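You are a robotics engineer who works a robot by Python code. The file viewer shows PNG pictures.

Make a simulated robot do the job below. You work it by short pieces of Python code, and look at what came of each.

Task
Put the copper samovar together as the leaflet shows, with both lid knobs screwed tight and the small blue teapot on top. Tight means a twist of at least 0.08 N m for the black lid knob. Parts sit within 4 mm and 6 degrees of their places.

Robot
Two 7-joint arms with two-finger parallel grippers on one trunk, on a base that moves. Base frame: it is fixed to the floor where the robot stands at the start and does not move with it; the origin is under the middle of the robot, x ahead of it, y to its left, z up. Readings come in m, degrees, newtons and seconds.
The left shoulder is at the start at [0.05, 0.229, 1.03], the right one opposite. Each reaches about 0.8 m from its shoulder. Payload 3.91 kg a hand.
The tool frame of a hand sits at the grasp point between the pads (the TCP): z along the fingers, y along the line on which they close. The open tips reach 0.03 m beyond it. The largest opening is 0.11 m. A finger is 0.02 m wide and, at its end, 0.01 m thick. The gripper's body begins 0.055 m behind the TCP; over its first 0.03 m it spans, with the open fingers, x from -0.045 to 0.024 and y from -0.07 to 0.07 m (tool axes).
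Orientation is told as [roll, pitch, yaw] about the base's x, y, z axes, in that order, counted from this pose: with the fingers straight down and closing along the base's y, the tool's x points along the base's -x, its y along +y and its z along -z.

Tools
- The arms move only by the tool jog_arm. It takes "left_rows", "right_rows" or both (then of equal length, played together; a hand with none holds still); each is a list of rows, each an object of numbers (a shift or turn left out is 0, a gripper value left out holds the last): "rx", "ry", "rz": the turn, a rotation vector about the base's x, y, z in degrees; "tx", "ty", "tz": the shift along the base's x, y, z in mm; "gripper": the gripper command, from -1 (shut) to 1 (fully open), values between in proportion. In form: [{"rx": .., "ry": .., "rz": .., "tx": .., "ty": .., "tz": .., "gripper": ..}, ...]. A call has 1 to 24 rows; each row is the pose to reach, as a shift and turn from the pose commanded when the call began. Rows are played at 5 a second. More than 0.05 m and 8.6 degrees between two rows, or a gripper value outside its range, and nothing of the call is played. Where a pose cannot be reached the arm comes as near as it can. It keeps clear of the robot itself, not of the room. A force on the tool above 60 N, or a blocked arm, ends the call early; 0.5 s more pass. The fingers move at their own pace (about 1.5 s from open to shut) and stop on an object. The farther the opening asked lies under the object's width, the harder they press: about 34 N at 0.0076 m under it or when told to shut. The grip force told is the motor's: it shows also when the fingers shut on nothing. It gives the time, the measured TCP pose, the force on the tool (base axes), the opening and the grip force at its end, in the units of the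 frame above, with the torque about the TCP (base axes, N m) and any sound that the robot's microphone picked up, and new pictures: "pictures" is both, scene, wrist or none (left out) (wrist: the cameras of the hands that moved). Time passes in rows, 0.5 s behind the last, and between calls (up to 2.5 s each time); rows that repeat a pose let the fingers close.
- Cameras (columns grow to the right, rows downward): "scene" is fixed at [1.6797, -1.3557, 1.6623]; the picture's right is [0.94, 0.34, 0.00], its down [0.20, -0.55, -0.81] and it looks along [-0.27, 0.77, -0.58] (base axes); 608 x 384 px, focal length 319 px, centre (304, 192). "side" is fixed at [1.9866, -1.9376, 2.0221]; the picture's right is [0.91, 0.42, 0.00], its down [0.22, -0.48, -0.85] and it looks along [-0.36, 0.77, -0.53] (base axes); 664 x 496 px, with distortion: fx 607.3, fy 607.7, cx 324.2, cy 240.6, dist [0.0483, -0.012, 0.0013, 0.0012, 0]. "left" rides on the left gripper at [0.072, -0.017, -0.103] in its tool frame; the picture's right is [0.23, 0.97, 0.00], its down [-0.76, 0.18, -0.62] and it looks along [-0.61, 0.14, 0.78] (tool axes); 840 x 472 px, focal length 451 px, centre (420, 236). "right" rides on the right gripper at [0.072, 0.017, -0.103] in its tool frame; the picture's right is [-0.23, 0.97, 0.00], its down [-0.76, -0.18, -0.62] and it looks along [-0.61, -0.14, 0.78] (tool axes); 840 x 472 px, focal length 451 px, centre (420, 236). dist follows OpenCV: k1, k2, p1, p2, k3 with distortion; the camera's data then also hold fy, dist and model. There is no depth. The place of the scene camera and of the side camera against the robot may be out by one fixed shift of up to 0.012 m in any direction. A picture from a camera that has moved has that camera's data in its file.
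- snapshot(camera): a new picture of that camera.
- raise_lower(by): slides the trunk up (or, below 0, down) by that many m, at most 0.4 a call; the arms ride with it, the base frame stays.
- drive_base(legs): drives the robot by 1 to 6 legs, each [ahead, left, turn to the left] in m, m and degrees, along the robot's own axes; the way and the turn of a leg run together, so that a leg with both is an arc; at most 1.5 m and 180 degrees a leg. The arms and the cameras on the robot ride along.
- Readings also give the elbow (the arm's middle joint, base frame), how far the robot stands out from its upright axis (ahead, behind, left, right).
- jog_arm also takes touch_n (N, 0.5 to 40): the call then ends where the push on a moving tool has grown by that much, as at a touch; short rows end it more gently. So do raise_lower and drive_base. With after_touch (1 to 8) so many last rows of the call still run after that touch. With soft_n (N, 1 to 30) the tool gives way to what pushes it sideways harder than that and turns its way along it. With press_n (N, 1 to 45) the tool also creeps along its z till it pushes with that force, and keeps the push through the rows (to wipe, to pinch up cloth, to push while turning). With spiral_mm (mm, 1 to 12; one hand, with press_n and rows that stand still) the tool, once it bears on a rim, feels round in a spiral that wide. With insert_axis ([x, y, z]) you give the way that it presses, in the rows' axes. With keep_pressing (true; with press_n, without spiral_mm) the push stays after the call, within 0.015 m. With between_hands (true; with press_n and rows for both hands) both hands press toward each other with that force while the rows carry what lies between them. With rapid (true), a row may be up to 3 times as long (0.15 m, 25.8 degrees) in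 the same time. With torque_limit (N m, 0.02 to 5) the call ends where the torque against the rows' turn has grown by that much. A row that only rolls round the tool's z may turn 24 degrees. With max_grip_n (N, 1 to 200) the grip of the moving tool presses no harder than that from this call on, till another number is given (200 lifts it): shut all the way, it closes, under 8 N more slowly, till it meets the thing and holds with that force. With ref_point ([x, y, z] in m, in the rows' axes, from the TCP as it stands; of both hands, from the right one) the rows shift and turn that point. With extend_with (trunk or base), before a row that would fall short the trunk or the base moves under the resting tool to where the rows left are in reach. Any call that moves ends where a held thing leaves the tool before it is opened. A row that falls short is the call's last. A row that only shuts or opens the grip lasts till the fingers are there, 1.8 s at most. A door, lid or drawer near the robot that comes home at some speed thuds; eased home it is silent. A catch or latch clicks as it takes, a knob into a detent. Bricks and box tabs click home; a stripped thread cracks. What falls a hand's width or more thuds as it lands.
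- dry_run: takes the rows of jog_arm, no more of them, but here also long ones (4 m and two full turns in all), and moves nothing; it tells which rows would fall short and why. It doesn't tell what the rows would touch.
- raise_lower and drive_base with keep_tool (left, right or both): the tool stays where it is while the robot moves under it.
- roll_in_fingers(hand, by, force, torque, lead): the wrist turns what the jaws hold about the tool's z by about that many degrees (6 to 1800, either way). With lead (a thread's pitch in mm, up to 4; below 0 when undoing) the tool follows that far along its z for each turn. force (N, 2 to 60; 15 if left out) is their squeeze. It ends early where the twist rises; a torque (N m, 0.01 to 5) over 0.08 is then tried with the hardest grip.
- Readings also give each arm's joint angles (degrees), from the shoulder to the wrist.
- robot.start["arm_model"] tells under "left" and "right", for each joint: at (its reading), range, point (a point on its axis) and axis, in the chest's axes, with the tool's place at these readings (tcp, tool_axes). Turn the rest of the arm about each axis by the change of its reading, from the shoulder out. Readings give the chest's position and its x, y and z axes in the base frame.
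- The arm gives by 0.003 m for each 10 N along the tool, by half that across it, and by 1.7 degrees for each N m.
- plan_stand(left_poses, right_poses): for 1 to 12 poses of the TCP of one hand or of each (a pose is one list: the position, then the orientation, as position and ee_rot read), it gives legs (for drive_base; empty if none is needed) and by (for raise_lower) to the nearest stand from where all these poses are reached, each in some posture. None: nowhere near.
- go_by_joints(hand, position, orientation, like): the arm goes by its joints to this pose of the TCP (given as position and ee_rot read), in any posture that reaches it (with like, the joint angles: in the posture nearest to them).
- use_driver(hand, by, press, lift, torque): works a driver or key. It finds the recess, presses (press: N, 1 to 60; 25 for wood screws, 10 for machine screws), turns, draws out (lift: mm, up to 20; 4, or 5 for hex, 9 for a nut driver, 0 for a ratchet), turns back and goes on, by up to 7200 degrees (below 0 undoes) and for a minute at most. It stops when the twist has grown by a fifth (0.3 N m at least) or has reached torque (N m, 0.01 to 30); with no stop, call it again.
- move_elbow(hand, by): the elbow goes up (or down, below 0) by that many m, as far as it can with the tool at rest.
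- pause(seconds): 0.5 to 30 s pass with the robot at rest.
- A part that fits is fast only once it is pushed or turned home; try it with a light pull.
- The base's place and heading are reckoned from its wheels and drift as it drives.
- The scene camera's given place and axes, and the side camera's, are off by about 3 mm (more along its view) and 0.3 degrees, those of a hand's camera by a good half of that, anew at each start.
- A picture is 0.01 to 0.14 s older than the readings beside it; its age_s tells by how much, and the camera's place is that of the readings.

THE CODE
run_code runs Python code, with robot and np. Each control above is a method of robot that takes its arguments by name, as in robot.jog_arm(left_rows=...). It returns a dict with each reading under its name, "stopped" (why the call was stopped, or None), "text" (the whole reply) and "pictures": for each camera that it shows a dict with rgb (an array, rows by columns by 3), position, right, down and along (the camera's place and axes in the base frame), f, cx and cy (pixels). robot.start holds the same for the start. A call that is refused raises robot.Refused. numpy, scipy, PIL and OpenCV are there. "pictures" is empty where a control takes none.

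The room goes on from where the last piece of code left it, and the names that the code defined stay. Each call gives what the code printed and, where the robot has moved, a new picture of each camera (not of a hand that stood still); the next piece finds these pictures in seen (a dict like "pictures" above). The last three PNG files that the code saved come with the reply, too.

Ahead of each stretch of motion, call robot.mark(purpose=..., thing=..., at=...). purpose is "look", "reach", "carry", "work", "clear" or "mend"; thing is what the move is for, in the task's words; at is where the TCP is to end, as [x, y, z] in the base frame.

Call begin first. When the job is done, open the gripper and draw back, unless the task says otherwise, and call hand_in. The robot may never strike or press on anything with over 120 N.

Request:
begin()

```text
The code runs in /workdir/runs/start0.
time_s: 0.0
left_position: [0.4368, 0.1387, 1.0754]
left_ee_rot: [0.0, -0.2, 0.0]
left_force: [0.5, -0.2, 0.3]
left_moment: [-0.03, -0.02, 0.03]
left_grip_width: 0.1101
left_grasp_force: 0.1
left_joint angles: [110.5, 31.7, -74.6, 90.0, -70.9, 115.2, -115.0]
left_elbow: [0.3054, 0.3761, 1.131]
right_position: [0.2814, -0.5048, 1.1347]
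right_ee_rot: [0.0, 0.1, 0.0]
right_force: [-0.7, -0.7, 0.8]
right_moment: [0.03, 0.0, 0.01]
right_grip_width: 0.11
right_grasp_force: 0.0
right_joint angles: [120.6, -2.1, 64.9, 88.3, 57.1, 113.4, 79.8]
right_elbow: [0.3107, -0.2361, 1.1936]
trunk travel left (down, up): [-0.25, 0.253]
robot x, y, heading: [-0.0006, 0.0012, -0.0]
stands out: [0.48, 0.295, 0.444, 0.575]
chest position: [-0.0003, -0.0004, 1.0303]
chest axes: [[1.0, 0.0, 0.0], [0.0, 1.0, 0.0], [0.0, 0.0, 1.0]]
at 0 s; pictures: scene, right, left, side
```

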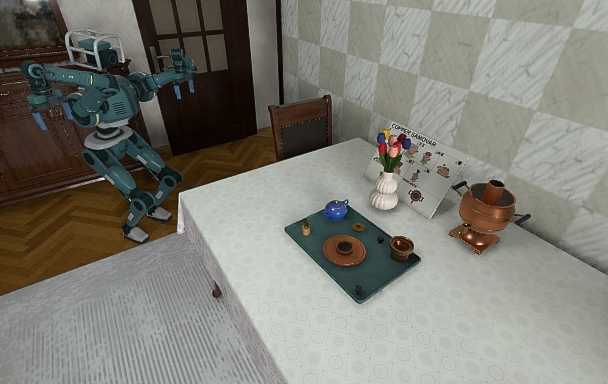

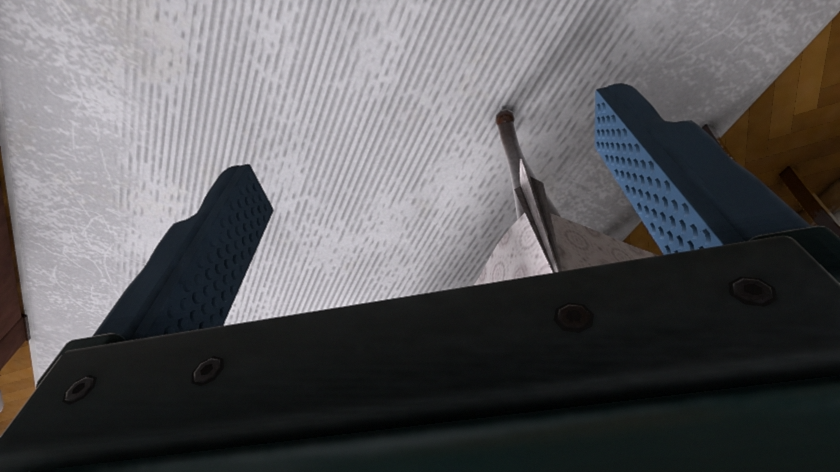

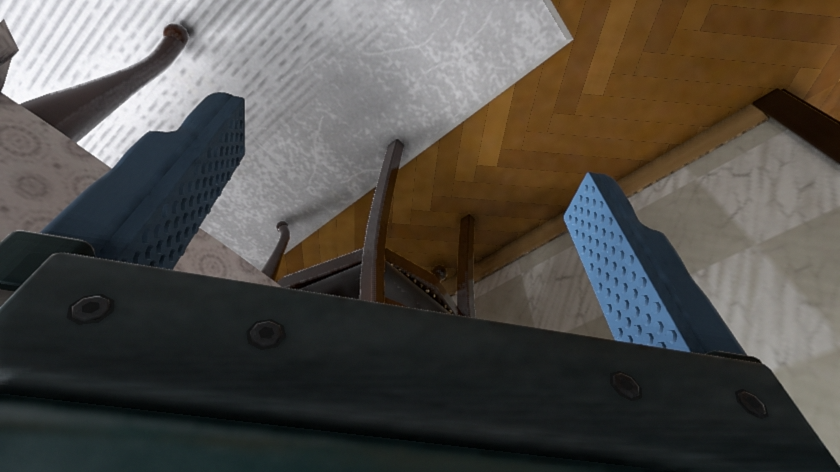

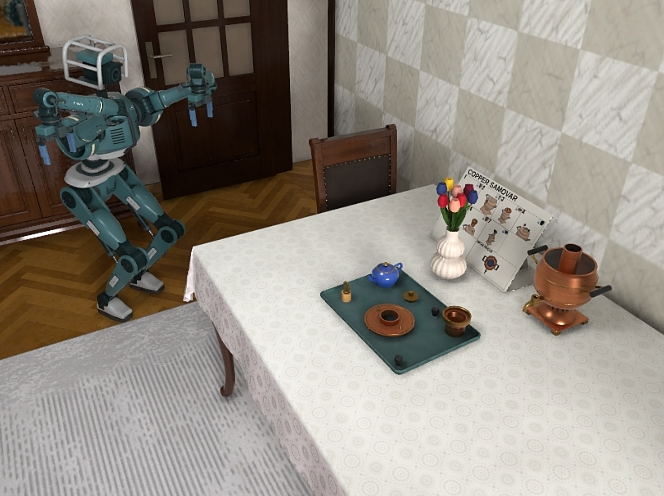

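```python
from PIL import Image
import cv2, os
print(robot.start.keys())
print({k:v for k,v in robot.start.items() if k not in ('pictures','text')})
P=robot.start['pictures']
for k,v in P.items():
    print(k,{a:b for a,b in v.items() if a!='rgb'})
def crop(p,box,s,name):
    im=Image.fromarray(p['rgb'] if isinstance(p,dict) else p).crop(box)
    im=im.resize((int(im.width*s),int(im.height*s)),Image.BICUBIC); im.save(name); return name
crop(P['side'],(420,155,630,345),5,'a.png')
crop(P['side'],(310,250,500,385),6,'b.png')
crop(P['scene'],(350,110,540,270),6,'c.png')
```

```text
dict_keys(['stopped', 'text', 'time_s', 'left_position', 'left_ee_rot', 'left_force', 'left_moment', 'left_grip_width', 'left_grasp_force', 'left_joint angles', 'left_elbow', 'right_position', 'right_ee_rot', 'right_force', 'right_moment', 'right_grip_width', 'right_grasp_force', 'right_joint angles', 'right_elbow', 'trunk travel left (down, up)', 'robot x, y, heading', 'stands out', 'chest position', 'chest axes', 'pictures', 'arm_model'])
{'stopped': None, 'time_s': 0.0, 'left_position': [0.4368, 0.1387, 1.0754], 'left_ee_rot': [0.0, -0.2, 0.0], 'left_force': [0.5, -0.2, 0.3], 'left_moment': [-0.03, -0.02, 0.03], 'left_grip_width': 0.1101, 'left_grasp_force': 0.1, 'left_joint angles': [110.5, 31.7, -74.6, 90.0, -70.9, 115.2, -115.0], 'left_elbow': [0.3054, 0.3761, 1.131], 'right_position': [0.2814, -0.5048, 1.1347], 'right_ee_rot': [0.0, 0.1, 0.0], 'right_force': [-0.7, -0.7, 0.8], 'right_moment': [0.03, 0.0, 0.01], 'right_grip_width': 0.11, 'right_grasp_force': 0.0, 'right_joint angles': [120.6, -2.1, 64.9, 88.3, 57.1, 113.4, 79.8], 'right_elbow': [0.3107, -0.2361, 1.1936], 'trunk travel left (down, up)': [-0.25, 0.253], 'robot x, y, heading': [-0.0006, 0.0012, -0.0], 'stands out': [0.48, 0.295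, 0.444, 0.575], 'chest position': [-0.0003, -0.0004, 1.0303], 'chest axes': [[1.0, 0.0, 0.0], [0.0, 1.0, 0.0], [0.0, 0.0, 1.0]], 'arm_model': {'left': {'at': [110.49, 31.66, -74.59, 90.0, -70.92, 115.16, -114.98], 'range': [[-66.0, 170.0], [-23.0, 147.0], [-147.0, 147.0], [2.0, 144.0], [-164.0, 164.0], [-115.0, 115.0], [-172.0, 172.0]], 'point': [[0.05, 0.1646, 0.0], [0.05, 0.229, 0.0], [0.1242, 0.2778, 0.0277], [0.3048, 0.3753, 0.1009], [0.3573, 0.307, 0.1478], [0.435, 0.1396, 0.2347], [0.4351, 0.1396, 0.1797]], 'axis': [[0.0, -1.0, 0.0], [-0.3501, 0.0, 0.9367], [-0.7973, -0.5249, -0.298], [0.4682, -0.2262, -0.8542], [-0.3809, 0.8206, -0.4261], [0.9066, 0.422, 0.0024], [-0.0026, -0.0001, 1.0]], 'slides': [False, False, False, False, False, False, False], 'tcp': [0.4355, 0.1396, 0.0447], 'tool_axes': [[-1.0, 0.0003, -0.0026], [0.0003, 1.0, 0.0001], [0.0026, 0.0001, -1.0]]}, 'right': {'at': [120.63, -2.12, 64.87, 88.34, 57.15, 113.37, 79.78], 'range': [[-66.0, 170.0], [-23.0, 147.0], [-147.0, 147.0], [2.0, 144.0], [-164.0, 164.0], [-115.0, 115.0], [-172.0, 172.0]], 'point': [[0.05, -0.1646, 0.0], [0.05, -0.229, 0.0], [0.13, -0.2256, 0.0474], [0.3128, -0.2357, 0.1655], [0.3145, -0.3211, 0.2136], [0.2813, -0.5054, 0.2946], [0.2813, -0.5054, 0.2396]], 'axis': [[0.0, -1.0, 0.0], [0.5095, 0.0, -0.8604], [0.8599, 0.0369, 0.5092], [0.4748, -0.4243, -0.771], [-0.1626, -0.9033, 0.397], [0.9842, -0.1771, 0.0], [-0.0001, -0.0003, -1.0]], 'slides': [False, False, False, False, False, False, False], 'tcp': [0.2813, -0.5054, 0.1046], 'tool_axes': [[-1.0, -0.0002, 0.0001], [-0.0002, 1.0, -0.0003], [-0.0001, -0.0003, -1.0]]}}}
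scene {'position': array([ 1.6797, -1.3557,  1.6623]), 'right': array([0.9419, 0.3359, 0.    ]), 'down': array([ 0.1953, -0.5476, -0.8137]), 'along': array([-0.2733,  0.7664, -0.5813]), 'f': 318.9, 'cx': 304.0, 'cy': 192.0, 'age_s': 0.066}
right {'position': array([ 0.2098, -0.4873,  1.2385]), 'right': array([ 2.273e-01,  9.738e-01, -2.000e-04]), 'down': array([ 0.761 , -0.1775,  0.624 ]), 'along': array([ 0.6076, -0.142 , -0.7815]), 'f': 450.6, 'cx': 420.0, 'cy': 236.0, 'age_s': 0.036}
left {'position': array([0.362 , 0.1232, 1.1761]), 'right': array([-2.283e-01,  9.736e-01, -6.000e-04]), 'down': array([0.7598, 0.1785, 0.6252]), 'along': array([ 0.6088,  0.1422, -0.7804]), 'f': 450.6, 'cx': 420.0, 'cy': 236.0, 'age_s': 0.044}
side {'position': array([ 1.9866, -1.9376,  2.0221]), 'right': array([0.9068, 0.4216, 0.    ]), 'down': array([ 0.2233, -0.4803, -0.8482]), 'along': array([-0.3576,  0.7691, -0.5297]), 'f': 607.3, 'cx': 324.2, 'cy': 240.6, 'fy': 607.7, 'dist': array([ 0.0483, -0.012 ,  0.0013,  0.0012,  0.    ]), 'model': 'radial', 'age_s': 0.081}
at 0 s; pictures: a.png, b.png, c.png
```

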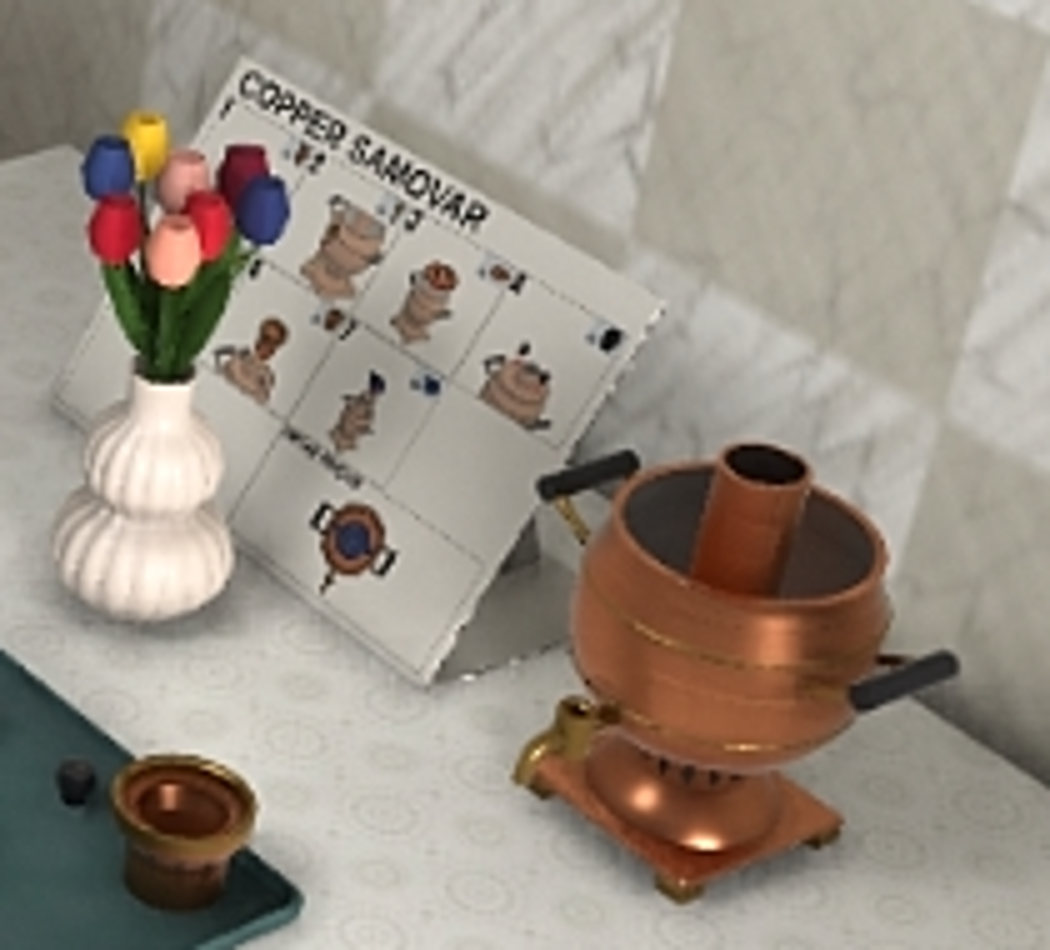

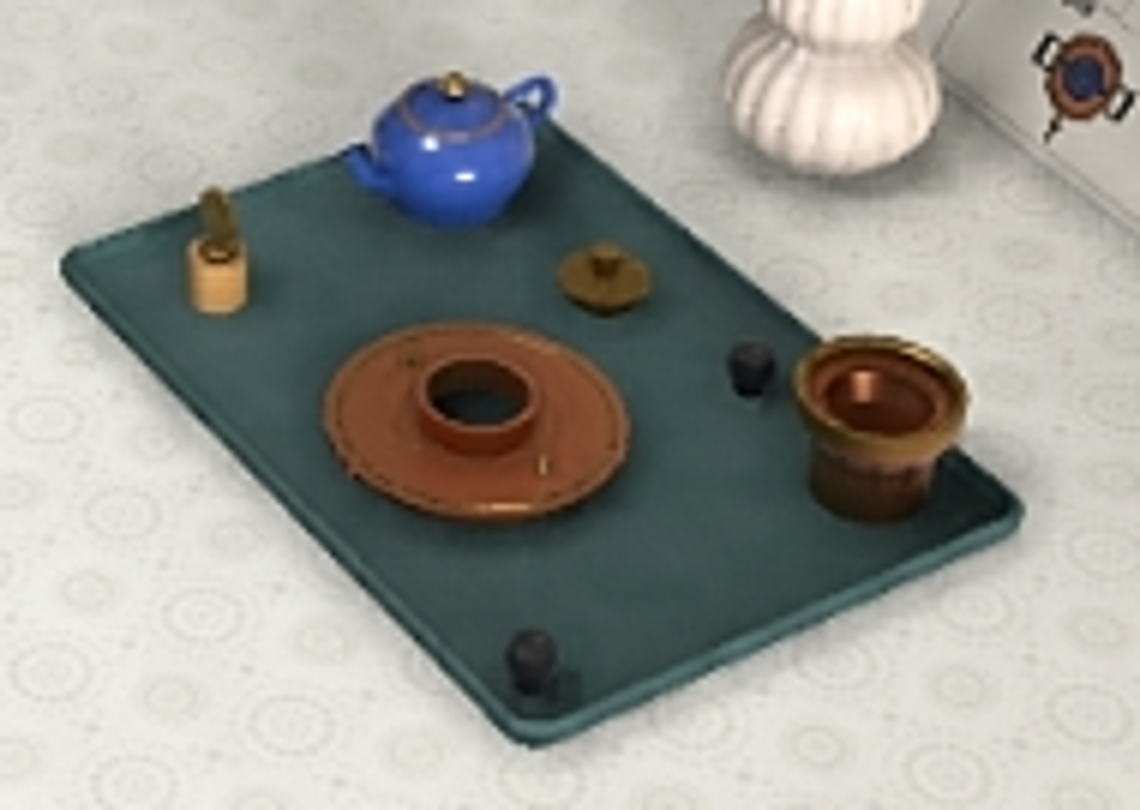

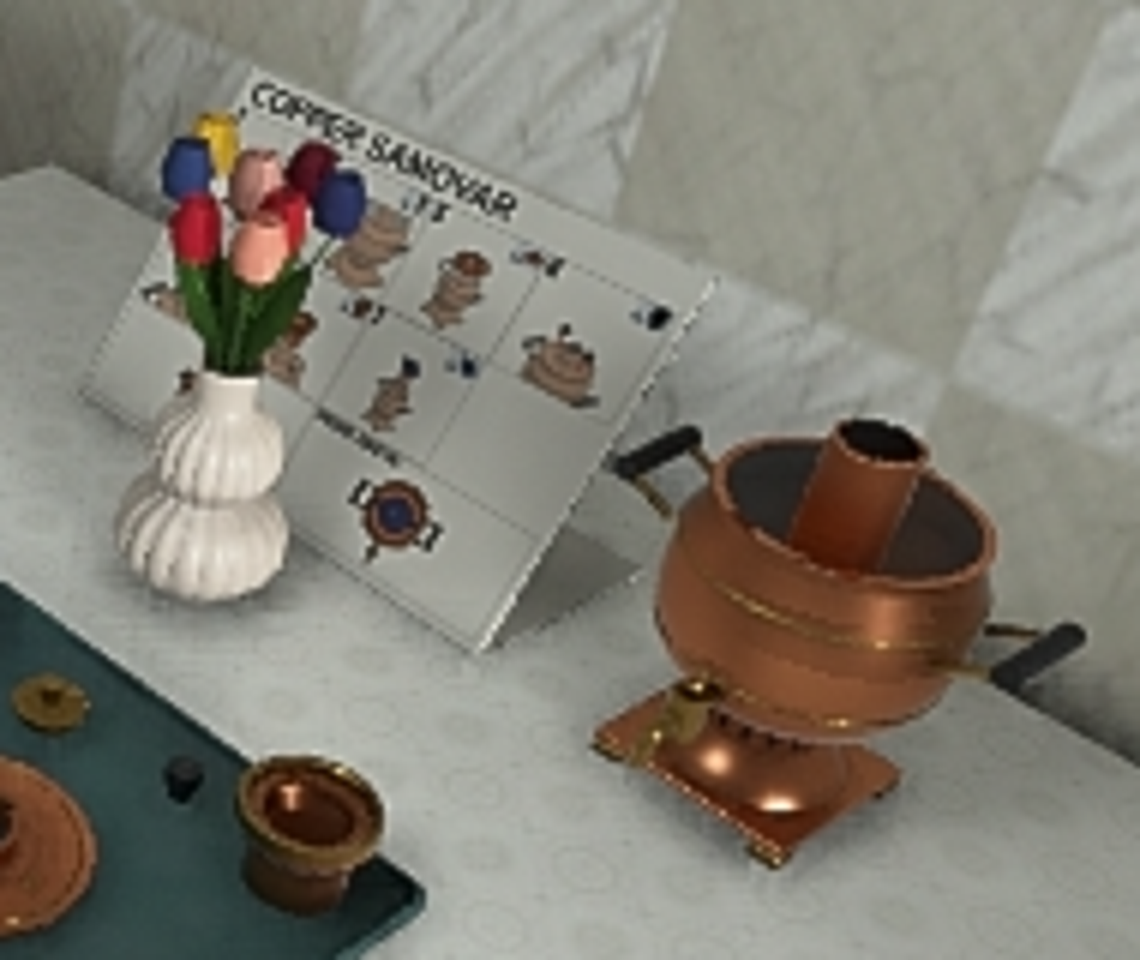

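```python
from scipy.spatial.transform import Rotation as Rot
from scipy.optimize import least_squares
def snap(c):
    r=robot.snapshot(camera=c); return r['pictures'][c]
def avg(c,n=8):
    ps=[snap(c) for i in range(n)]
    p=dict(ps[0]); p['rgb']=np.clip(np.mean([q['rgb'].astype(float) for q in ps],0)+.5,0,255).astype(np.uint8); return p
def ray(p,u,v):
    fx=p['f']; fy=p.get('fy',fx)
    if 'dist' in p:
        K=np.array([[fx,0,p['cx']],[0,fy,p['cy']],[0,0,1]])
        x,y=cv2.undistortPoints(np.array([[[u,v]]],float),K,np.array(p['dist']))[0,0]
    else: x,y=(u-p['cx'])/fx,(v-p['cy'])/fy
    d=p['along']+x*p['right']+y*p['down']; return np.array(p['position']),d/np.linalg.norm(d)
def proj(p,X):
    X=np.atleast_2d(X)-p['position']; z=X@p['along']; x=X@p['right']/z; y=X@p['down']/z
    if 'dist' in p:
        k1,k2,p1,p2,k3=p['dist']; r2=x*x+y*y; s=1+k1*r2+k2*r2**2+k3*r2**3
        x,y=x*s+2*p1*x*y+p2*(r2+2*x*x), y*s+p1*(r2+2*y*y)+2*p2*x*y
    return np.squeeze(np.c_[p['cx']+p['f']*x,p['cy']+p.get('fy',p['f'])*y])
def tri(*obs):
    A=np.zeros((3,3));b=np.zeros(3)
    for p,u,v in obs:
        o,d=ray(p,u,v); M=np.eye(3)-np.outer(d,d);A+=M;b+=M@o
    X=np.linalg.solve(A,b); return X,[np.round(proj(p,X)-[u,v],1) for p,u,v in obs]
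def onz(p,u,v,z):
    o,d=ray(p,u,v); return o+d*(z-o[2])/d[2]
from PIL import ImageDraw
def gcrop(p,box,s,name,step=10,pts=None,gamma=1):
    a=p['rgb']
    if gamma!=1: a=(255*(a/255.)**gamma).astype(np.uint8)
    im=Image.fromarray(a).crop(box); im=im.resize((int(im.width*s),int(im.height*s)),Image.BICUBIC)
    d=ImageDraw.Draw(im)
    if step:
      for u in range((box[0]//step+1)*step,box[2],step):
        d.line([((u-box[0])*s,0),((u-box[0])*s,8)],fill='red'); d.text(((u-box[0])*s-8,9),str(u),fill='red')
      for v in range((box[1]//step+1)*step,box[3],step):
        d.line([(0,(v-box[1])*s),(8,(v-box[1])*s)],fill='red'); d.text((10,(v-box[1])*s-5),str(v),fill='red')
    if pts is not None:
        for q in np.atleast_2d(pts):
            x,y=(q[0]-box[0])*s,(q[1]-box[1])*s; d.ellipse([x-1.5,y-1.5,x+1.5,y+1.5],fill=(0,255,0))
    im.save(name)
S0=avg('scene');D0=avg('side')
np.set_printoptions(precision=4,suppress=True,linewidth=160)
gcrop(D0,(425,160,565,300),8,'a.png')
gcrop(S0,(275,190,430,310),7,'b.png')
gcrop(D0,(510,230,620,345),9,'c.png')
```

```text
at 0 s; pictures: a.png, b.png, c.png
```

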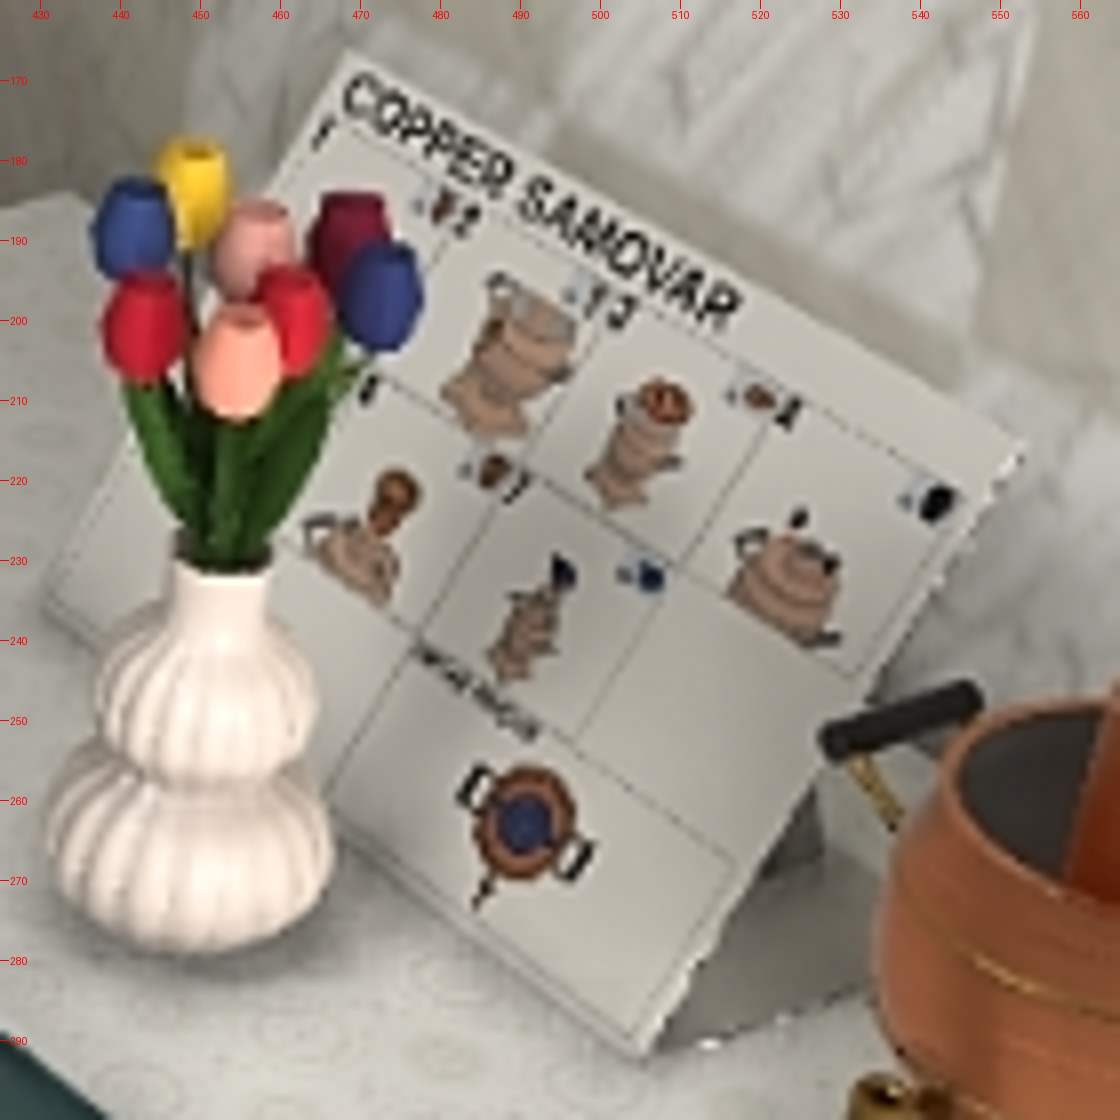

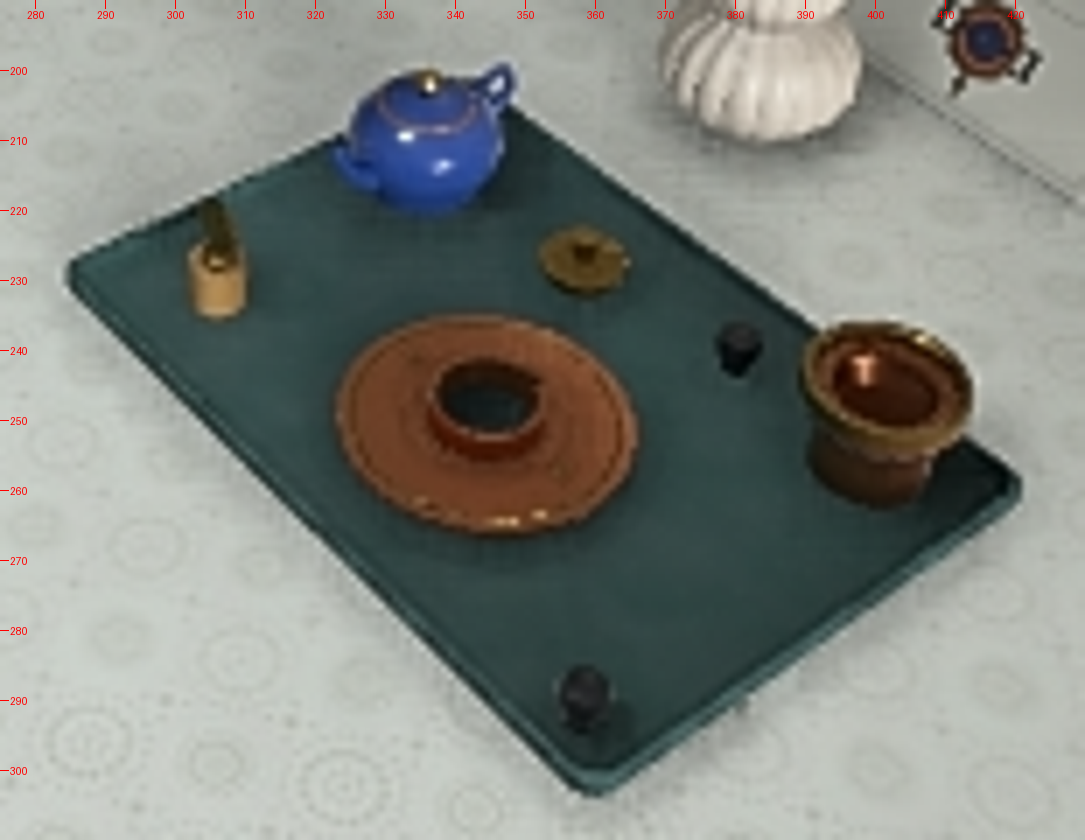

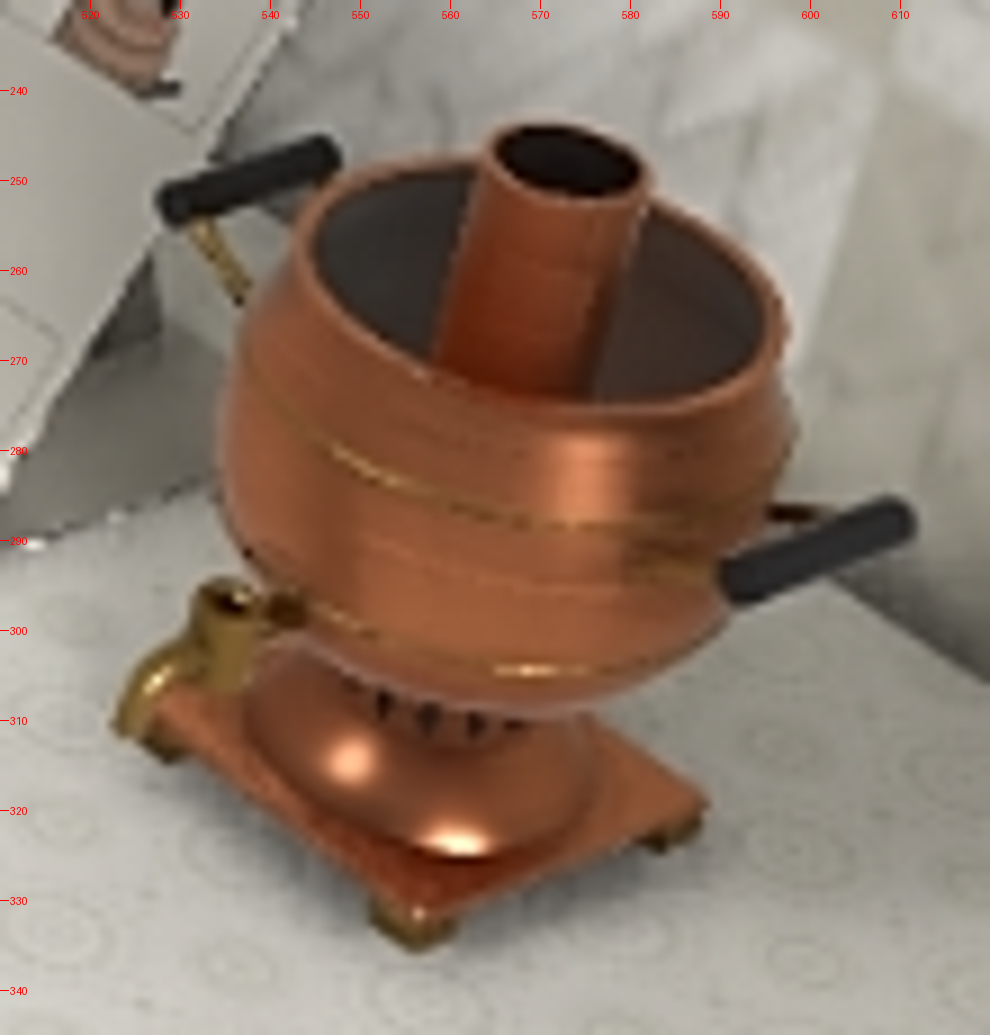

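```python
def b_(x,y): return (D0,310+x/6,250+y/6)
def sb(x,y): return (S0,275+x/7,190+y/7)
def sc(x,y): return (S0,350+x/6,110+y/6)
def da(x,y): return (D0,420+x/5,155+y/5)
def dc(x,y): return (D0,510+x/9,230+y/9)
T={}
for n,o in dict(
 trayL=(b_(62,265),sb(67,273)),trayF=(b_(535,745),sb(595,794)),trayR=(b_(1022,512),sb(1020,484)),
 potknob=(b_(453,84),sb(429,82)),cap=(b_(605,262),sb(585,252)),knob1=(b_(751,358),sb(739,341)),knob2=(b_(532,653),sb(584,686)),
 lidc=(b_(478,392),sb(486,398)),crown=(b_(882,387),sb(888,381)),keybase=(b_(218,252),sb(217,258)),keytop=(b_(213,192),sb(210,203)),
 chim=(dc(567,160),sc(880,441)),tap=(dc(228,600),sc(700,690)),hL=(dc(250,180),sc(657,452)),hR=(dc(817,549),sc(1040,657)),
 footF=(dc(415,945),sc(770,862)),leafTL=(da(242,57),sc(252,67)),leafTR=(da(665,303),sc(718,278)),leafBR=(da(425,687),sc(478,652)),leafBL=(da(52,405),sc(80,388)),
 vaseTop=(da(165,372),sc(232,368)),tulip=(da(146,118),sc(216,116)),
 tabNL=((D0,192,247),(S0,180,192)),tabFL=(da(70,146),sc(50,166))).items():
    X,e=tri(*o);T[n]=X;print(n,X,e)
gcrop(D0,(150,200,400,496),3.5,'a.png',step=20)
gcrop(S0,(130,150,330,384),4,'b.png',step=20)
```

```text
trayL [ 1.3023 -0.5075  0.8256] [array([-1.5,  0.3]), array([ 1.3, -0.3])]
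trayF [ 1.6439 -0.7131  0.7923] [array([-1.9,  1. ]), array([ 1.6, -1. ])]
trayR [ 1.8141 -0.4448  0.7847] [array([-1.3,  1.6]), array([ 1. , -1.4])]
potknob [ 1.4532 -0.3075  0.8592] [array([-1.2,  1.5]), array([ 0.9, -1.3])]
cap [ 1.5669 -0.3753  0.8158] [array([-1.6,  1.7]), array([ 1.3, -1.5])]
knob1 [ 1.6599 -0.4086  0.8054] [array([-1.4,  1.6]), array([ 1.1, -1.4])]
knob2 [ 1.6271 -0.6675  0.8052] [array([-1.5,  0.9]), array([ 1.3, -0.9])]
lidc [ 1.5432 -0.5156  0.8223] [array([-1.8,  1.3]), array([ 1.5, -1.2])]
crown [ 1.7375 -0.4571  0.8472] [array([-1.5,  1.9]), array([ 1.2, -1.7])]
keybase [ 1.3796 -0.4751  0.8348] [array([-1.7,  0.8]), array([ 1.4, -0.7])]
keytop [ 1.3735 -0.4695  0.8688] [array([-1.7,  0.9]), array([ 1.4, -0.8])]
chim [ 2.0107 -0.231   1.0299] [array([-0.5,  2.1]), array([ 0.4, -1.8])]
tap [ 1.9412 -0.3425  0.9034] [array([-0.7,  1.6]), array([ 0.6, -1.3])]
hL [ 1.9125 -0.1474  0.9459] [array([-0.5,  2. ]), array([ 0.4, -1.6])]
hR [ 2.1081 -0.3133  0.9559] [array([-0.8,  2.3]), array([ 0.7, -1.9])]
footF [ 2.0223 -0.3218  0.7661] [array([-1.1,  1.9]), array([ 0.8, -1.5])]
leafTL [1.5848 0.2571 1.0082] [array([0.2, 1.2]), array([-0.2, -0.9])]
leafTR [ 1.9318 -0.0488  1.0286] [array([-0.2,  1.6]), array([ 0.1, -1.3])]
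leafBR [ 1.8393 -0.1701  0.768 ] [array([-0.9,  1.8]), array([ 0.7, -1.4])]
leafBL [1.4896 0.1511 0.7253] [array([-0.3,  1.1]), array([ 0.2, -0.8])]
vaseTop [ 1.6302 -0.1225  0.9384] [array([-0.4,  1.9]), array([ 0.3, -1.5])]
tulip [ 1.5851 -0.0636  1.0994] [array([0.1, 1.2]), array([-0.1, -1. ])]
tabNL [ 0.7455 -0.4269  0.8126] [array([-0.1, -0.1]), array([0. , 0.1])]
tabFL [1.3502 0.7038 0.6754] [array([0.1, 1.4]), array([-0.1, -1. ])]
at 0 s; pictures: a.png, b.png
```

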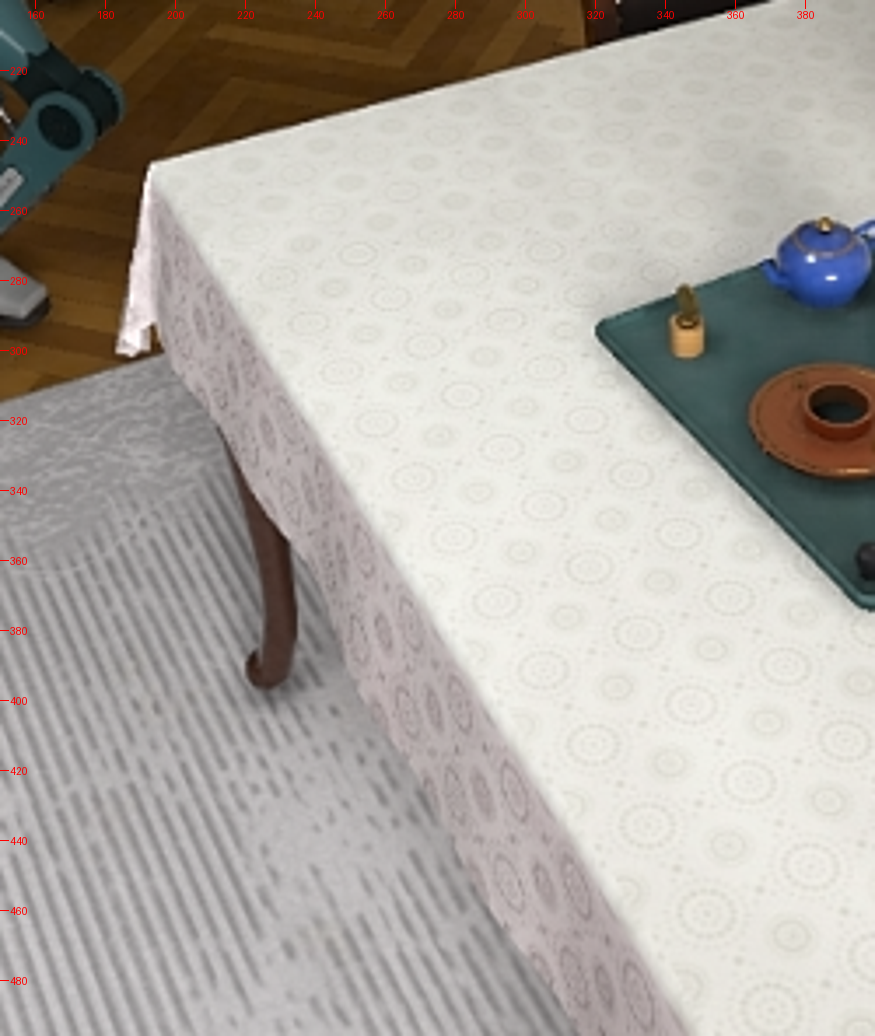

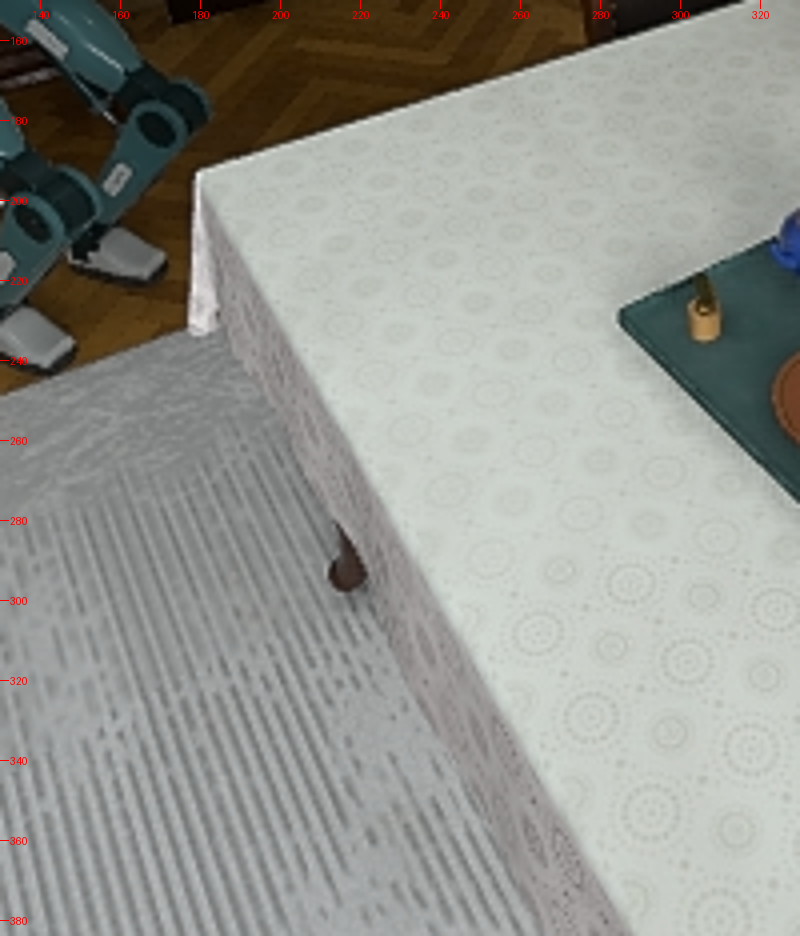

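```python
for z in (0.74,0.76,0.78,0.80):
    print('z',z)
    for n,o in dict(NL=[(D0,150+151/3.5,200+163/3.5),(S0,130+198/4,150+173/4)],edge=[(D0,150+692/3.5,496),(S0,130+633/4,384)],
       trayL=(b_(62,265),sb(67,273)),trayF=(b_(535,745),sb(595,794)),trayR=(b_(1022,512),sb(1020,484)),footF=(dc(415,945),sc(770,862)),FL=(da(70,146),sc(50,166)),leafBR=(da(425,687),sc(478,652)),leafBL=(da(52,405),sc(80,388))).items():
        print('  ',n,[onz(*q,z)[:2] for q in o])
print('leg',onz(D0,150+268/3.5,200+680/3.5,0.01),onz(S0,130+347/4,150+583/4,0.01))
tips=np.array([[0.4368,0.1387+s*0.06,1.0754-0.03] for s in(-1,1)]+[[0.2814,-0.5048+s*0.06,1.1347-0.03] for s in(-1,1)])
gcrop(D0,(20,50,230,190),5,'a.png',pts=proj(D0,tips))
gcrop(S0,(10,35,220,150),5,'b.png',pts=proj(S0,tips))
```

```text
z 0.74
   NL [array([ 0.6739, -0.3323]), array([ 0.6694, -0.3567])]
   edge [array([ 1.6524, -1.0875]), array([ 1.5056, -0.994 ])]
   trayL [array([ 1.2575, -0.4016]), array([ 1.2593, -0.4243])]
   trayF [array([ 1.633 , -0.6547]), array([ 1.6374, -0.6801])]
   trayR [array([ 1.8098, -0.3815]), array([ 1.8176, -0.4071])]
   footF [array([ 2.0249, -0.2775]), array([ 2.0285, -0.3017])]
   FL [array([1.3763, 0.5909]), array([1.3753, 0.5547])]
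   leafBR [array([ 1.8368, -0.119 ]), array([ 1.8419, -0.1442])]
   leafBL [array([1.494 , 0.1361]), array([1.4931, 0.1189])]
z 0.76
   NL [array([ 0.6943, -0.3574]), array([ 0.6913, -0.3783])]
   edge [array([ 1.6577, -1.1008]), array([ 1.5094, -1.0018])]
   trayL [array([ 1.2689, -0.4256]), array([ 1.2684, -0.4445])]
   trayF [array([ 1.6385, -0.6747]), array([ 1.6384, -0.6948])]
   trayR [array([ 1.8125, -0.4057]), array([ 1.8146, -0.4277])]
   footF [array([ 2.0243, -0.3034]), array([ 2.021 , -0.3245])]
   FL [array([1.3858, 0.5515]), array([1.3819, 0.5133])]
   leafBR [array([ 1.8391, -0.1473]), array([ 1.8384, -0.1704])]
   leafBL [array([1.5017, 0.1037]), array([1.4971, 0.0869])]
z 0.78
   NL [array([ 0.7148, -0.3824]), array([ 0.7132, -0.4   ])]
   edge [array([ 1.6629, -1.114 ]), array([ 1.5131, -1.0097])]
   trayL [array([ 1.2803, -0.4495]), array([ 1.2775, -0.4647])]
   trayF [array([ 1.644 , -0.6947]), array([ 1.6393, -0.7094])]
   trayR [array([ 1.8153, -0.43  ]), array([ 1.8116, -0.4483])]
   footF [array([ 2.0237, -0.3293]), array([ 2.0134, -0.3474])]
   FL [array([1.3953, 0.512 ]), array([1.3885, 0.4719])]
   leafBR [array([ 1.8415, -0.1757]), array([ 1.8349, -0.1967])]
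   leafBL [array([1.5094, 0.0714]), array([1.5012, 0.0549])]
z 0.8
   NL [array([ 0.7353, -0.4075]), array([ 0.7351, -0.4217])]
   edge [array([ 1.6681, -1.1273]), array([ 1.5169, -1.0175])]
   trayL [array([ 1.2916, -0.4735]), array([ 1.2866, -0.4849])]
   trayF [array([ 1.6495, -0.7147]), array([ 1.6402, -0.7241])]
   trayR [array([ 1.8181, -0.4543]), array([ 1.8086, -0.4689])]
   footF [array([ 2.0231, -0.3552]), array([ 2.0058, -0.3703])]
   FL [array([1.4048, 0.4726]), array([1.3951, 0.4305])]
   leafBR [array([ 1.8438, -0.2041]), array([ 1.8314, -0.223 ])]
   leafBL [array([1.517, 0.039]), array([1.5052, 0.0229])]
leg [ 0.7773 -0.3653  0.01  ] [ 0.7667 -0.3863  0.01  ]
at 0 s; pictures: a.png, b.png
```

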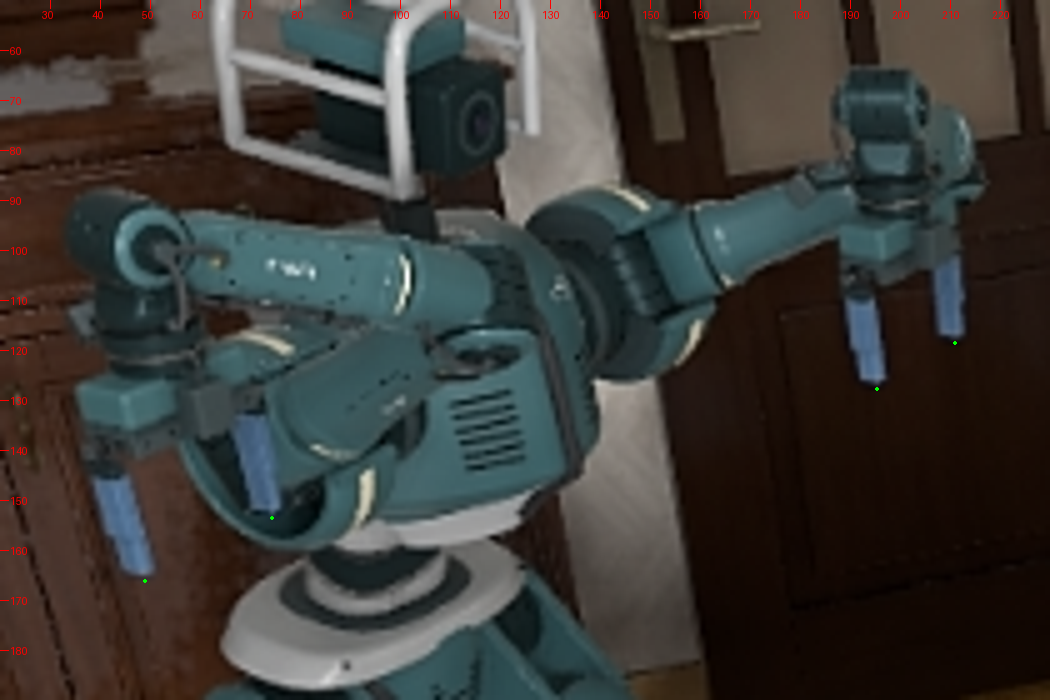

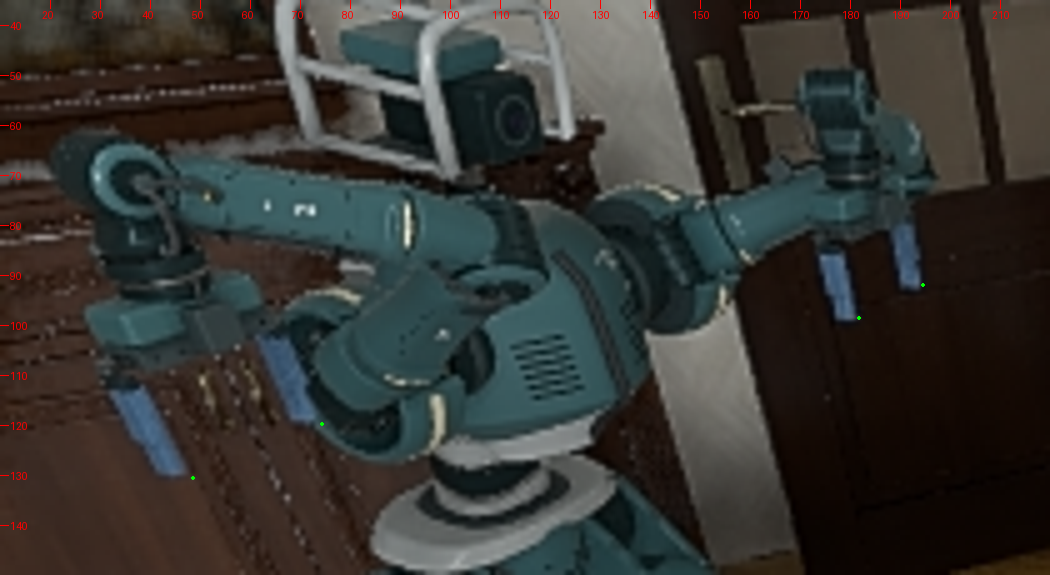

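```python
O=np.array([0.70,-0.365]);ang=np.radians(-37.6);U=np.array([np.cos(ang),np.sin(ang)]);N=np.array([-U[1],U[0]])
def tf(X): return np.round([(X[:2]-O)@U,(X[:2]-O)@N,X[2]],3)
L0=P['left'];R0=P['right']
for n,q in dict(corner=(L0,755,105,0),sk=(L0,482,276,0),sk2=(L0,640,190,0),leg1=(L0,176,33,0.01),leg2=(L0,282,226,0.01),ch1=(L0,396,143,0),ch2=(L0,468,217,0),ch3=(L0,440,273,0),rug=(L0,572,40,0),legR=(R0,505,115,0.01),
   far1=(D0,664,306,.765),far2=(S0,608,274,.765),FL=(D0,434,184,.765),br=(S0,608,384,.765),br2=(D0,664,496,.765),doorR=(D0,293,172,0),doorL=(D0,162,198,0),
   sam=(D0,556,335,.765),tray=(D0,399,374,.77)).items():
    X=onz(*q);print(n,X,tf(X))
print('robot',tf(np.zeros(3)))
gcrop(D0,(280,0,664,330),3,'a.png',step=20)
gcrop(S0,(240,0,608,300),3,'b.png',step=20)
```

```text
corner [0.6286 1.1179 0.    ] [-0.961  1.131  0.   ]
sk [1.4081 0.5969 0.    ] [-0.026  1.194  0.   ]
sk2 [0.9466 0.9578 0.    ] [-0.612  1.199  0.   ]
leg1 [ 0.7905 -0.388   0.01  ] [0.086 0.037 0.01 ]
leg2 [ 1.3339 -0.1117  0.01  ] [0.348 0.588 0.01 ]
ch1 [0.9623 0.1924 0.    ] [-0.132  0.602  0.   ]
ch2 [1.1673 0.4707 0.    ] [-0.14   0.947  0.   ]
ch3 [1.4284 0.4459 0.    ] [0.082 1.087 0.   ]
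rug [0.5869 0.5623 0.    ] [-0.655  0.666  0.   ]
legR [ 0.7873 -0.3716  0.01  ] [0.073 0.048 0.01 ]
far1 [ 2.322 -0.008  0.765] [1.067 1.273 0.765]
far2 [ 2.4457 -0.2822  0.765 ] [1.333 1.131 0.765]
FL [1.3876 0.5436 0.765 ] [-0.01   1.139  0.765]
br [ 2.3014 -0.7217  0.765 ] [1.486 0.694 0.765]
br2 [ 2.3158 -0.7885  0.765 ] [1.539 0.65  0.765]
doorR [-0.0142  1.7978  0.    ] [-1.885  1.278  0.   ]
doorL [-0.6568  1.0307  0.    ] [-1.927  0.278  0.   ]
sam [ 2.0239 -0.31    0.765 ] [1.015 0.851 0.765]
tray [ 1.6406 -0.6843  0.77  ] [0.94  0.321 0.77 ]
robot [-0.777 -0.138  0.   ]
at 0 s; pictures: a.png, b.png
```

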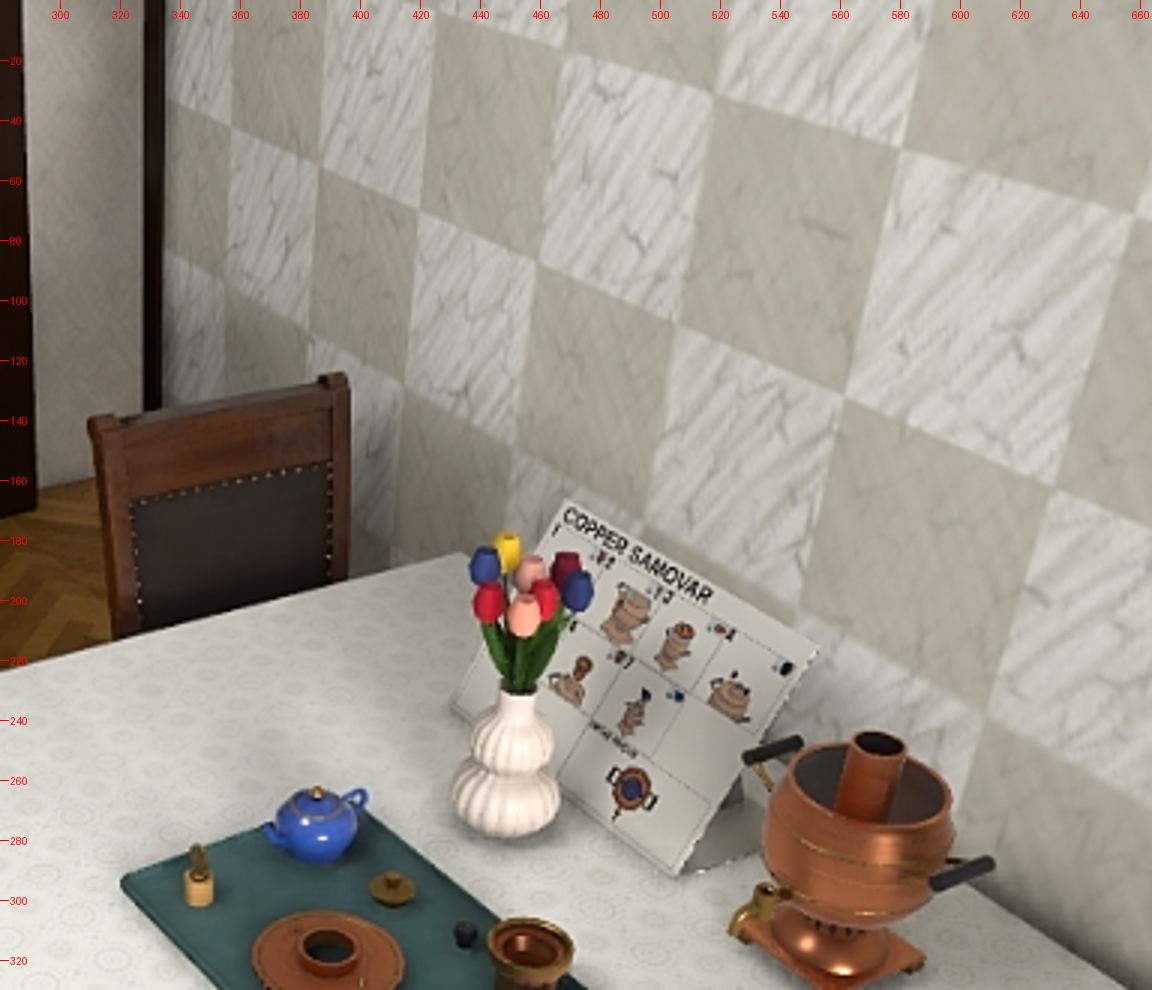

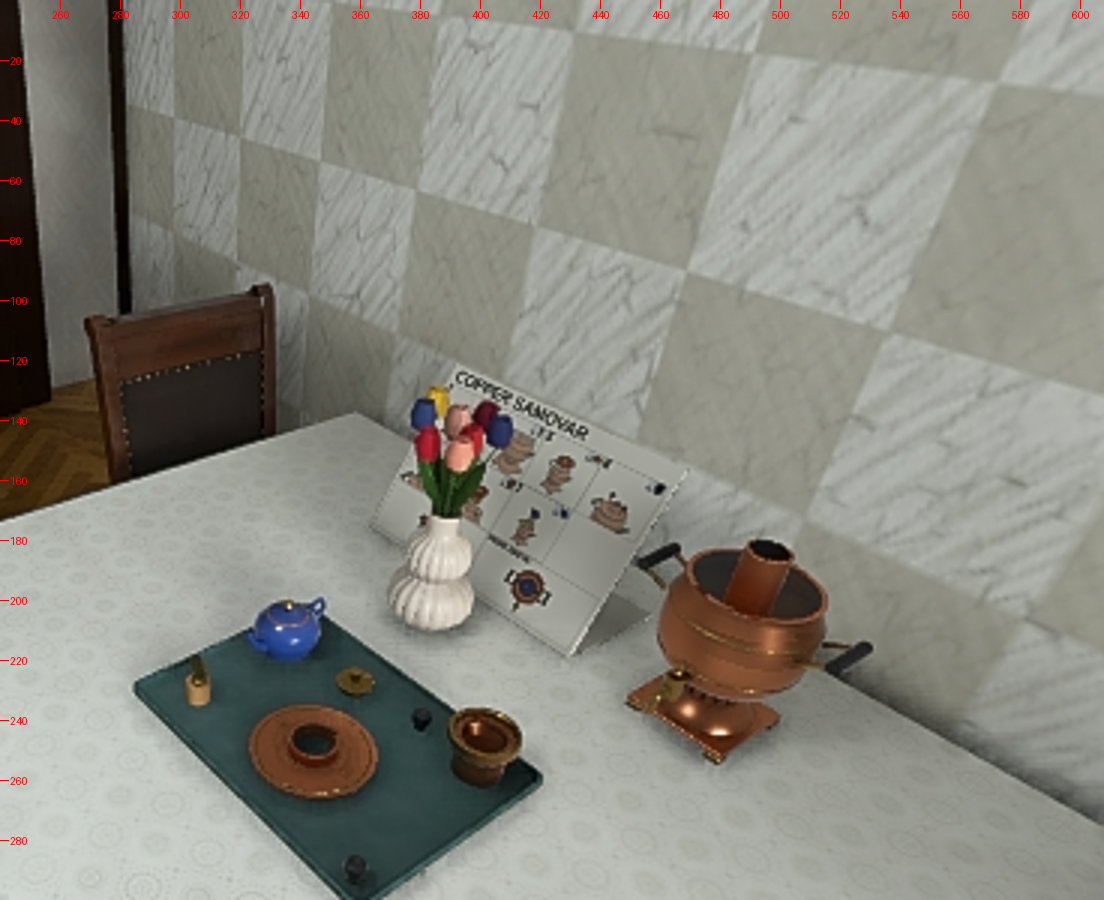

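```python
def W(u,n,z): 
    p=O+u*U+n*N; return np.array([p[0],p[1],z])
for nm,X in dict(sam=onz(D0,573,248,1.0),lid=onz(D0,389.7,315.3,.8),pot=onz(D0,385.5,264,.84),crown=onz(D0,457,314.5,.83),key=onz(D0,346,292,.82),k2=onz(D0,398.7,358.8,.79)).items():
    print(nm,X,tf(X))
    for hand in ('left','right'):
        try:
            r=robot.plan_stand(**{hand+'_poses':[list(X+[0,0,0.02])+[0,0,52]]})
            print('   ',hand,{k:v for k,v in r.items() if k!='pictures'} if r else r)
        except Exception as e: print(e)
```

```text
sam [ 2.0116 -0.1679  1.    ] [0.919 0.956 1.   ]
    left {'stopped': None, 'text': 'legs: None\nby: None', 'legs': None, 'by': None}
    right {'stopped': None, 'text': 'legs: None\nby: None', 'legs': None, 'by': None}
lid [ 1.538  -0.4806  0.8   ] [0.734 0.42  0.8  ]
    left {'stopped': None, 'text': 'legs: [[1.05, -0.975, 0.0], [0.0, 0.0, -30.0]]\nby: 0.0', 'legs': [[1.05, -0.975, 0.0], [0.0, 0.0, -30.0]], 'by': 0.0}
    right {'stopped': None, 'text': 'legs: None\nby: None', 'legs': None, 'by': None}
pot [ 1.4451 -0.2703  0.84  ] [0.533 0.53  0.84 ]
    left {'stopped': None, 'text': 'legs: None\nby: None', 'legs': None, 'by': None}
    right {'stopped': None, 'text': 'legs: None\nby: None', 'legs': None, 'by': None}
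crown [ 1.7357 -0.4243  0.83  ] [0.857 0.585 0.83 ]
    left {'stopped': None, 'text': 'legs: None\nby: None', 'legs': None, 'by': None}
    right {'stopped': None, 'text': 'legs: None\nby: None', 'legs': None, 'by': None}
key [ 1.3745 -0.4512  0.82  ] [0.587 0.343 0.82 ]
    left {'stopped': None, 'text': 'legs: [[0.75, -0.75, 0.0], [0.0, 0.0, -30.0]]\nby: 0.0', 'legs': [[0.75, -0.75, 0.0], [0.0, 0.0, -30.0]], 'by': 0.0}
    right {'stopped': None, 'text': 'legs: [[0.75, -0.825, 0.0], [0.0, 0.0, 90.0]]\nby: 0.0', 'legs': [[0.75, -0.825, 0.0], [0.0, 0.0, 90.0]], 'by': 0.0}
k2 [ 1.6253 -0.6461  0.79  ] [0.905 0.342 0.79 ]
    left {'stopped': None, 'text': 'legs: [[1.05, -0.975, 0.0], [0.0, 0.0, -30.0]]\nby: 0.0', 'legs': [[1.05, -0.975, 0.0], [0.0, 0.0, -30.0]], 'by': 0.0}
    right {'stopped': None, 'text': 'legs: [[1.125, -1.125, 0.0], [0.0, 0.0, 90.0]]\nby: 0.0', 'legs': [[1.125, -1.125, 0.0], [0.0, 0.0, 90.0]], 'by': 0.0}
at 0 s; pictures: scene, side
```

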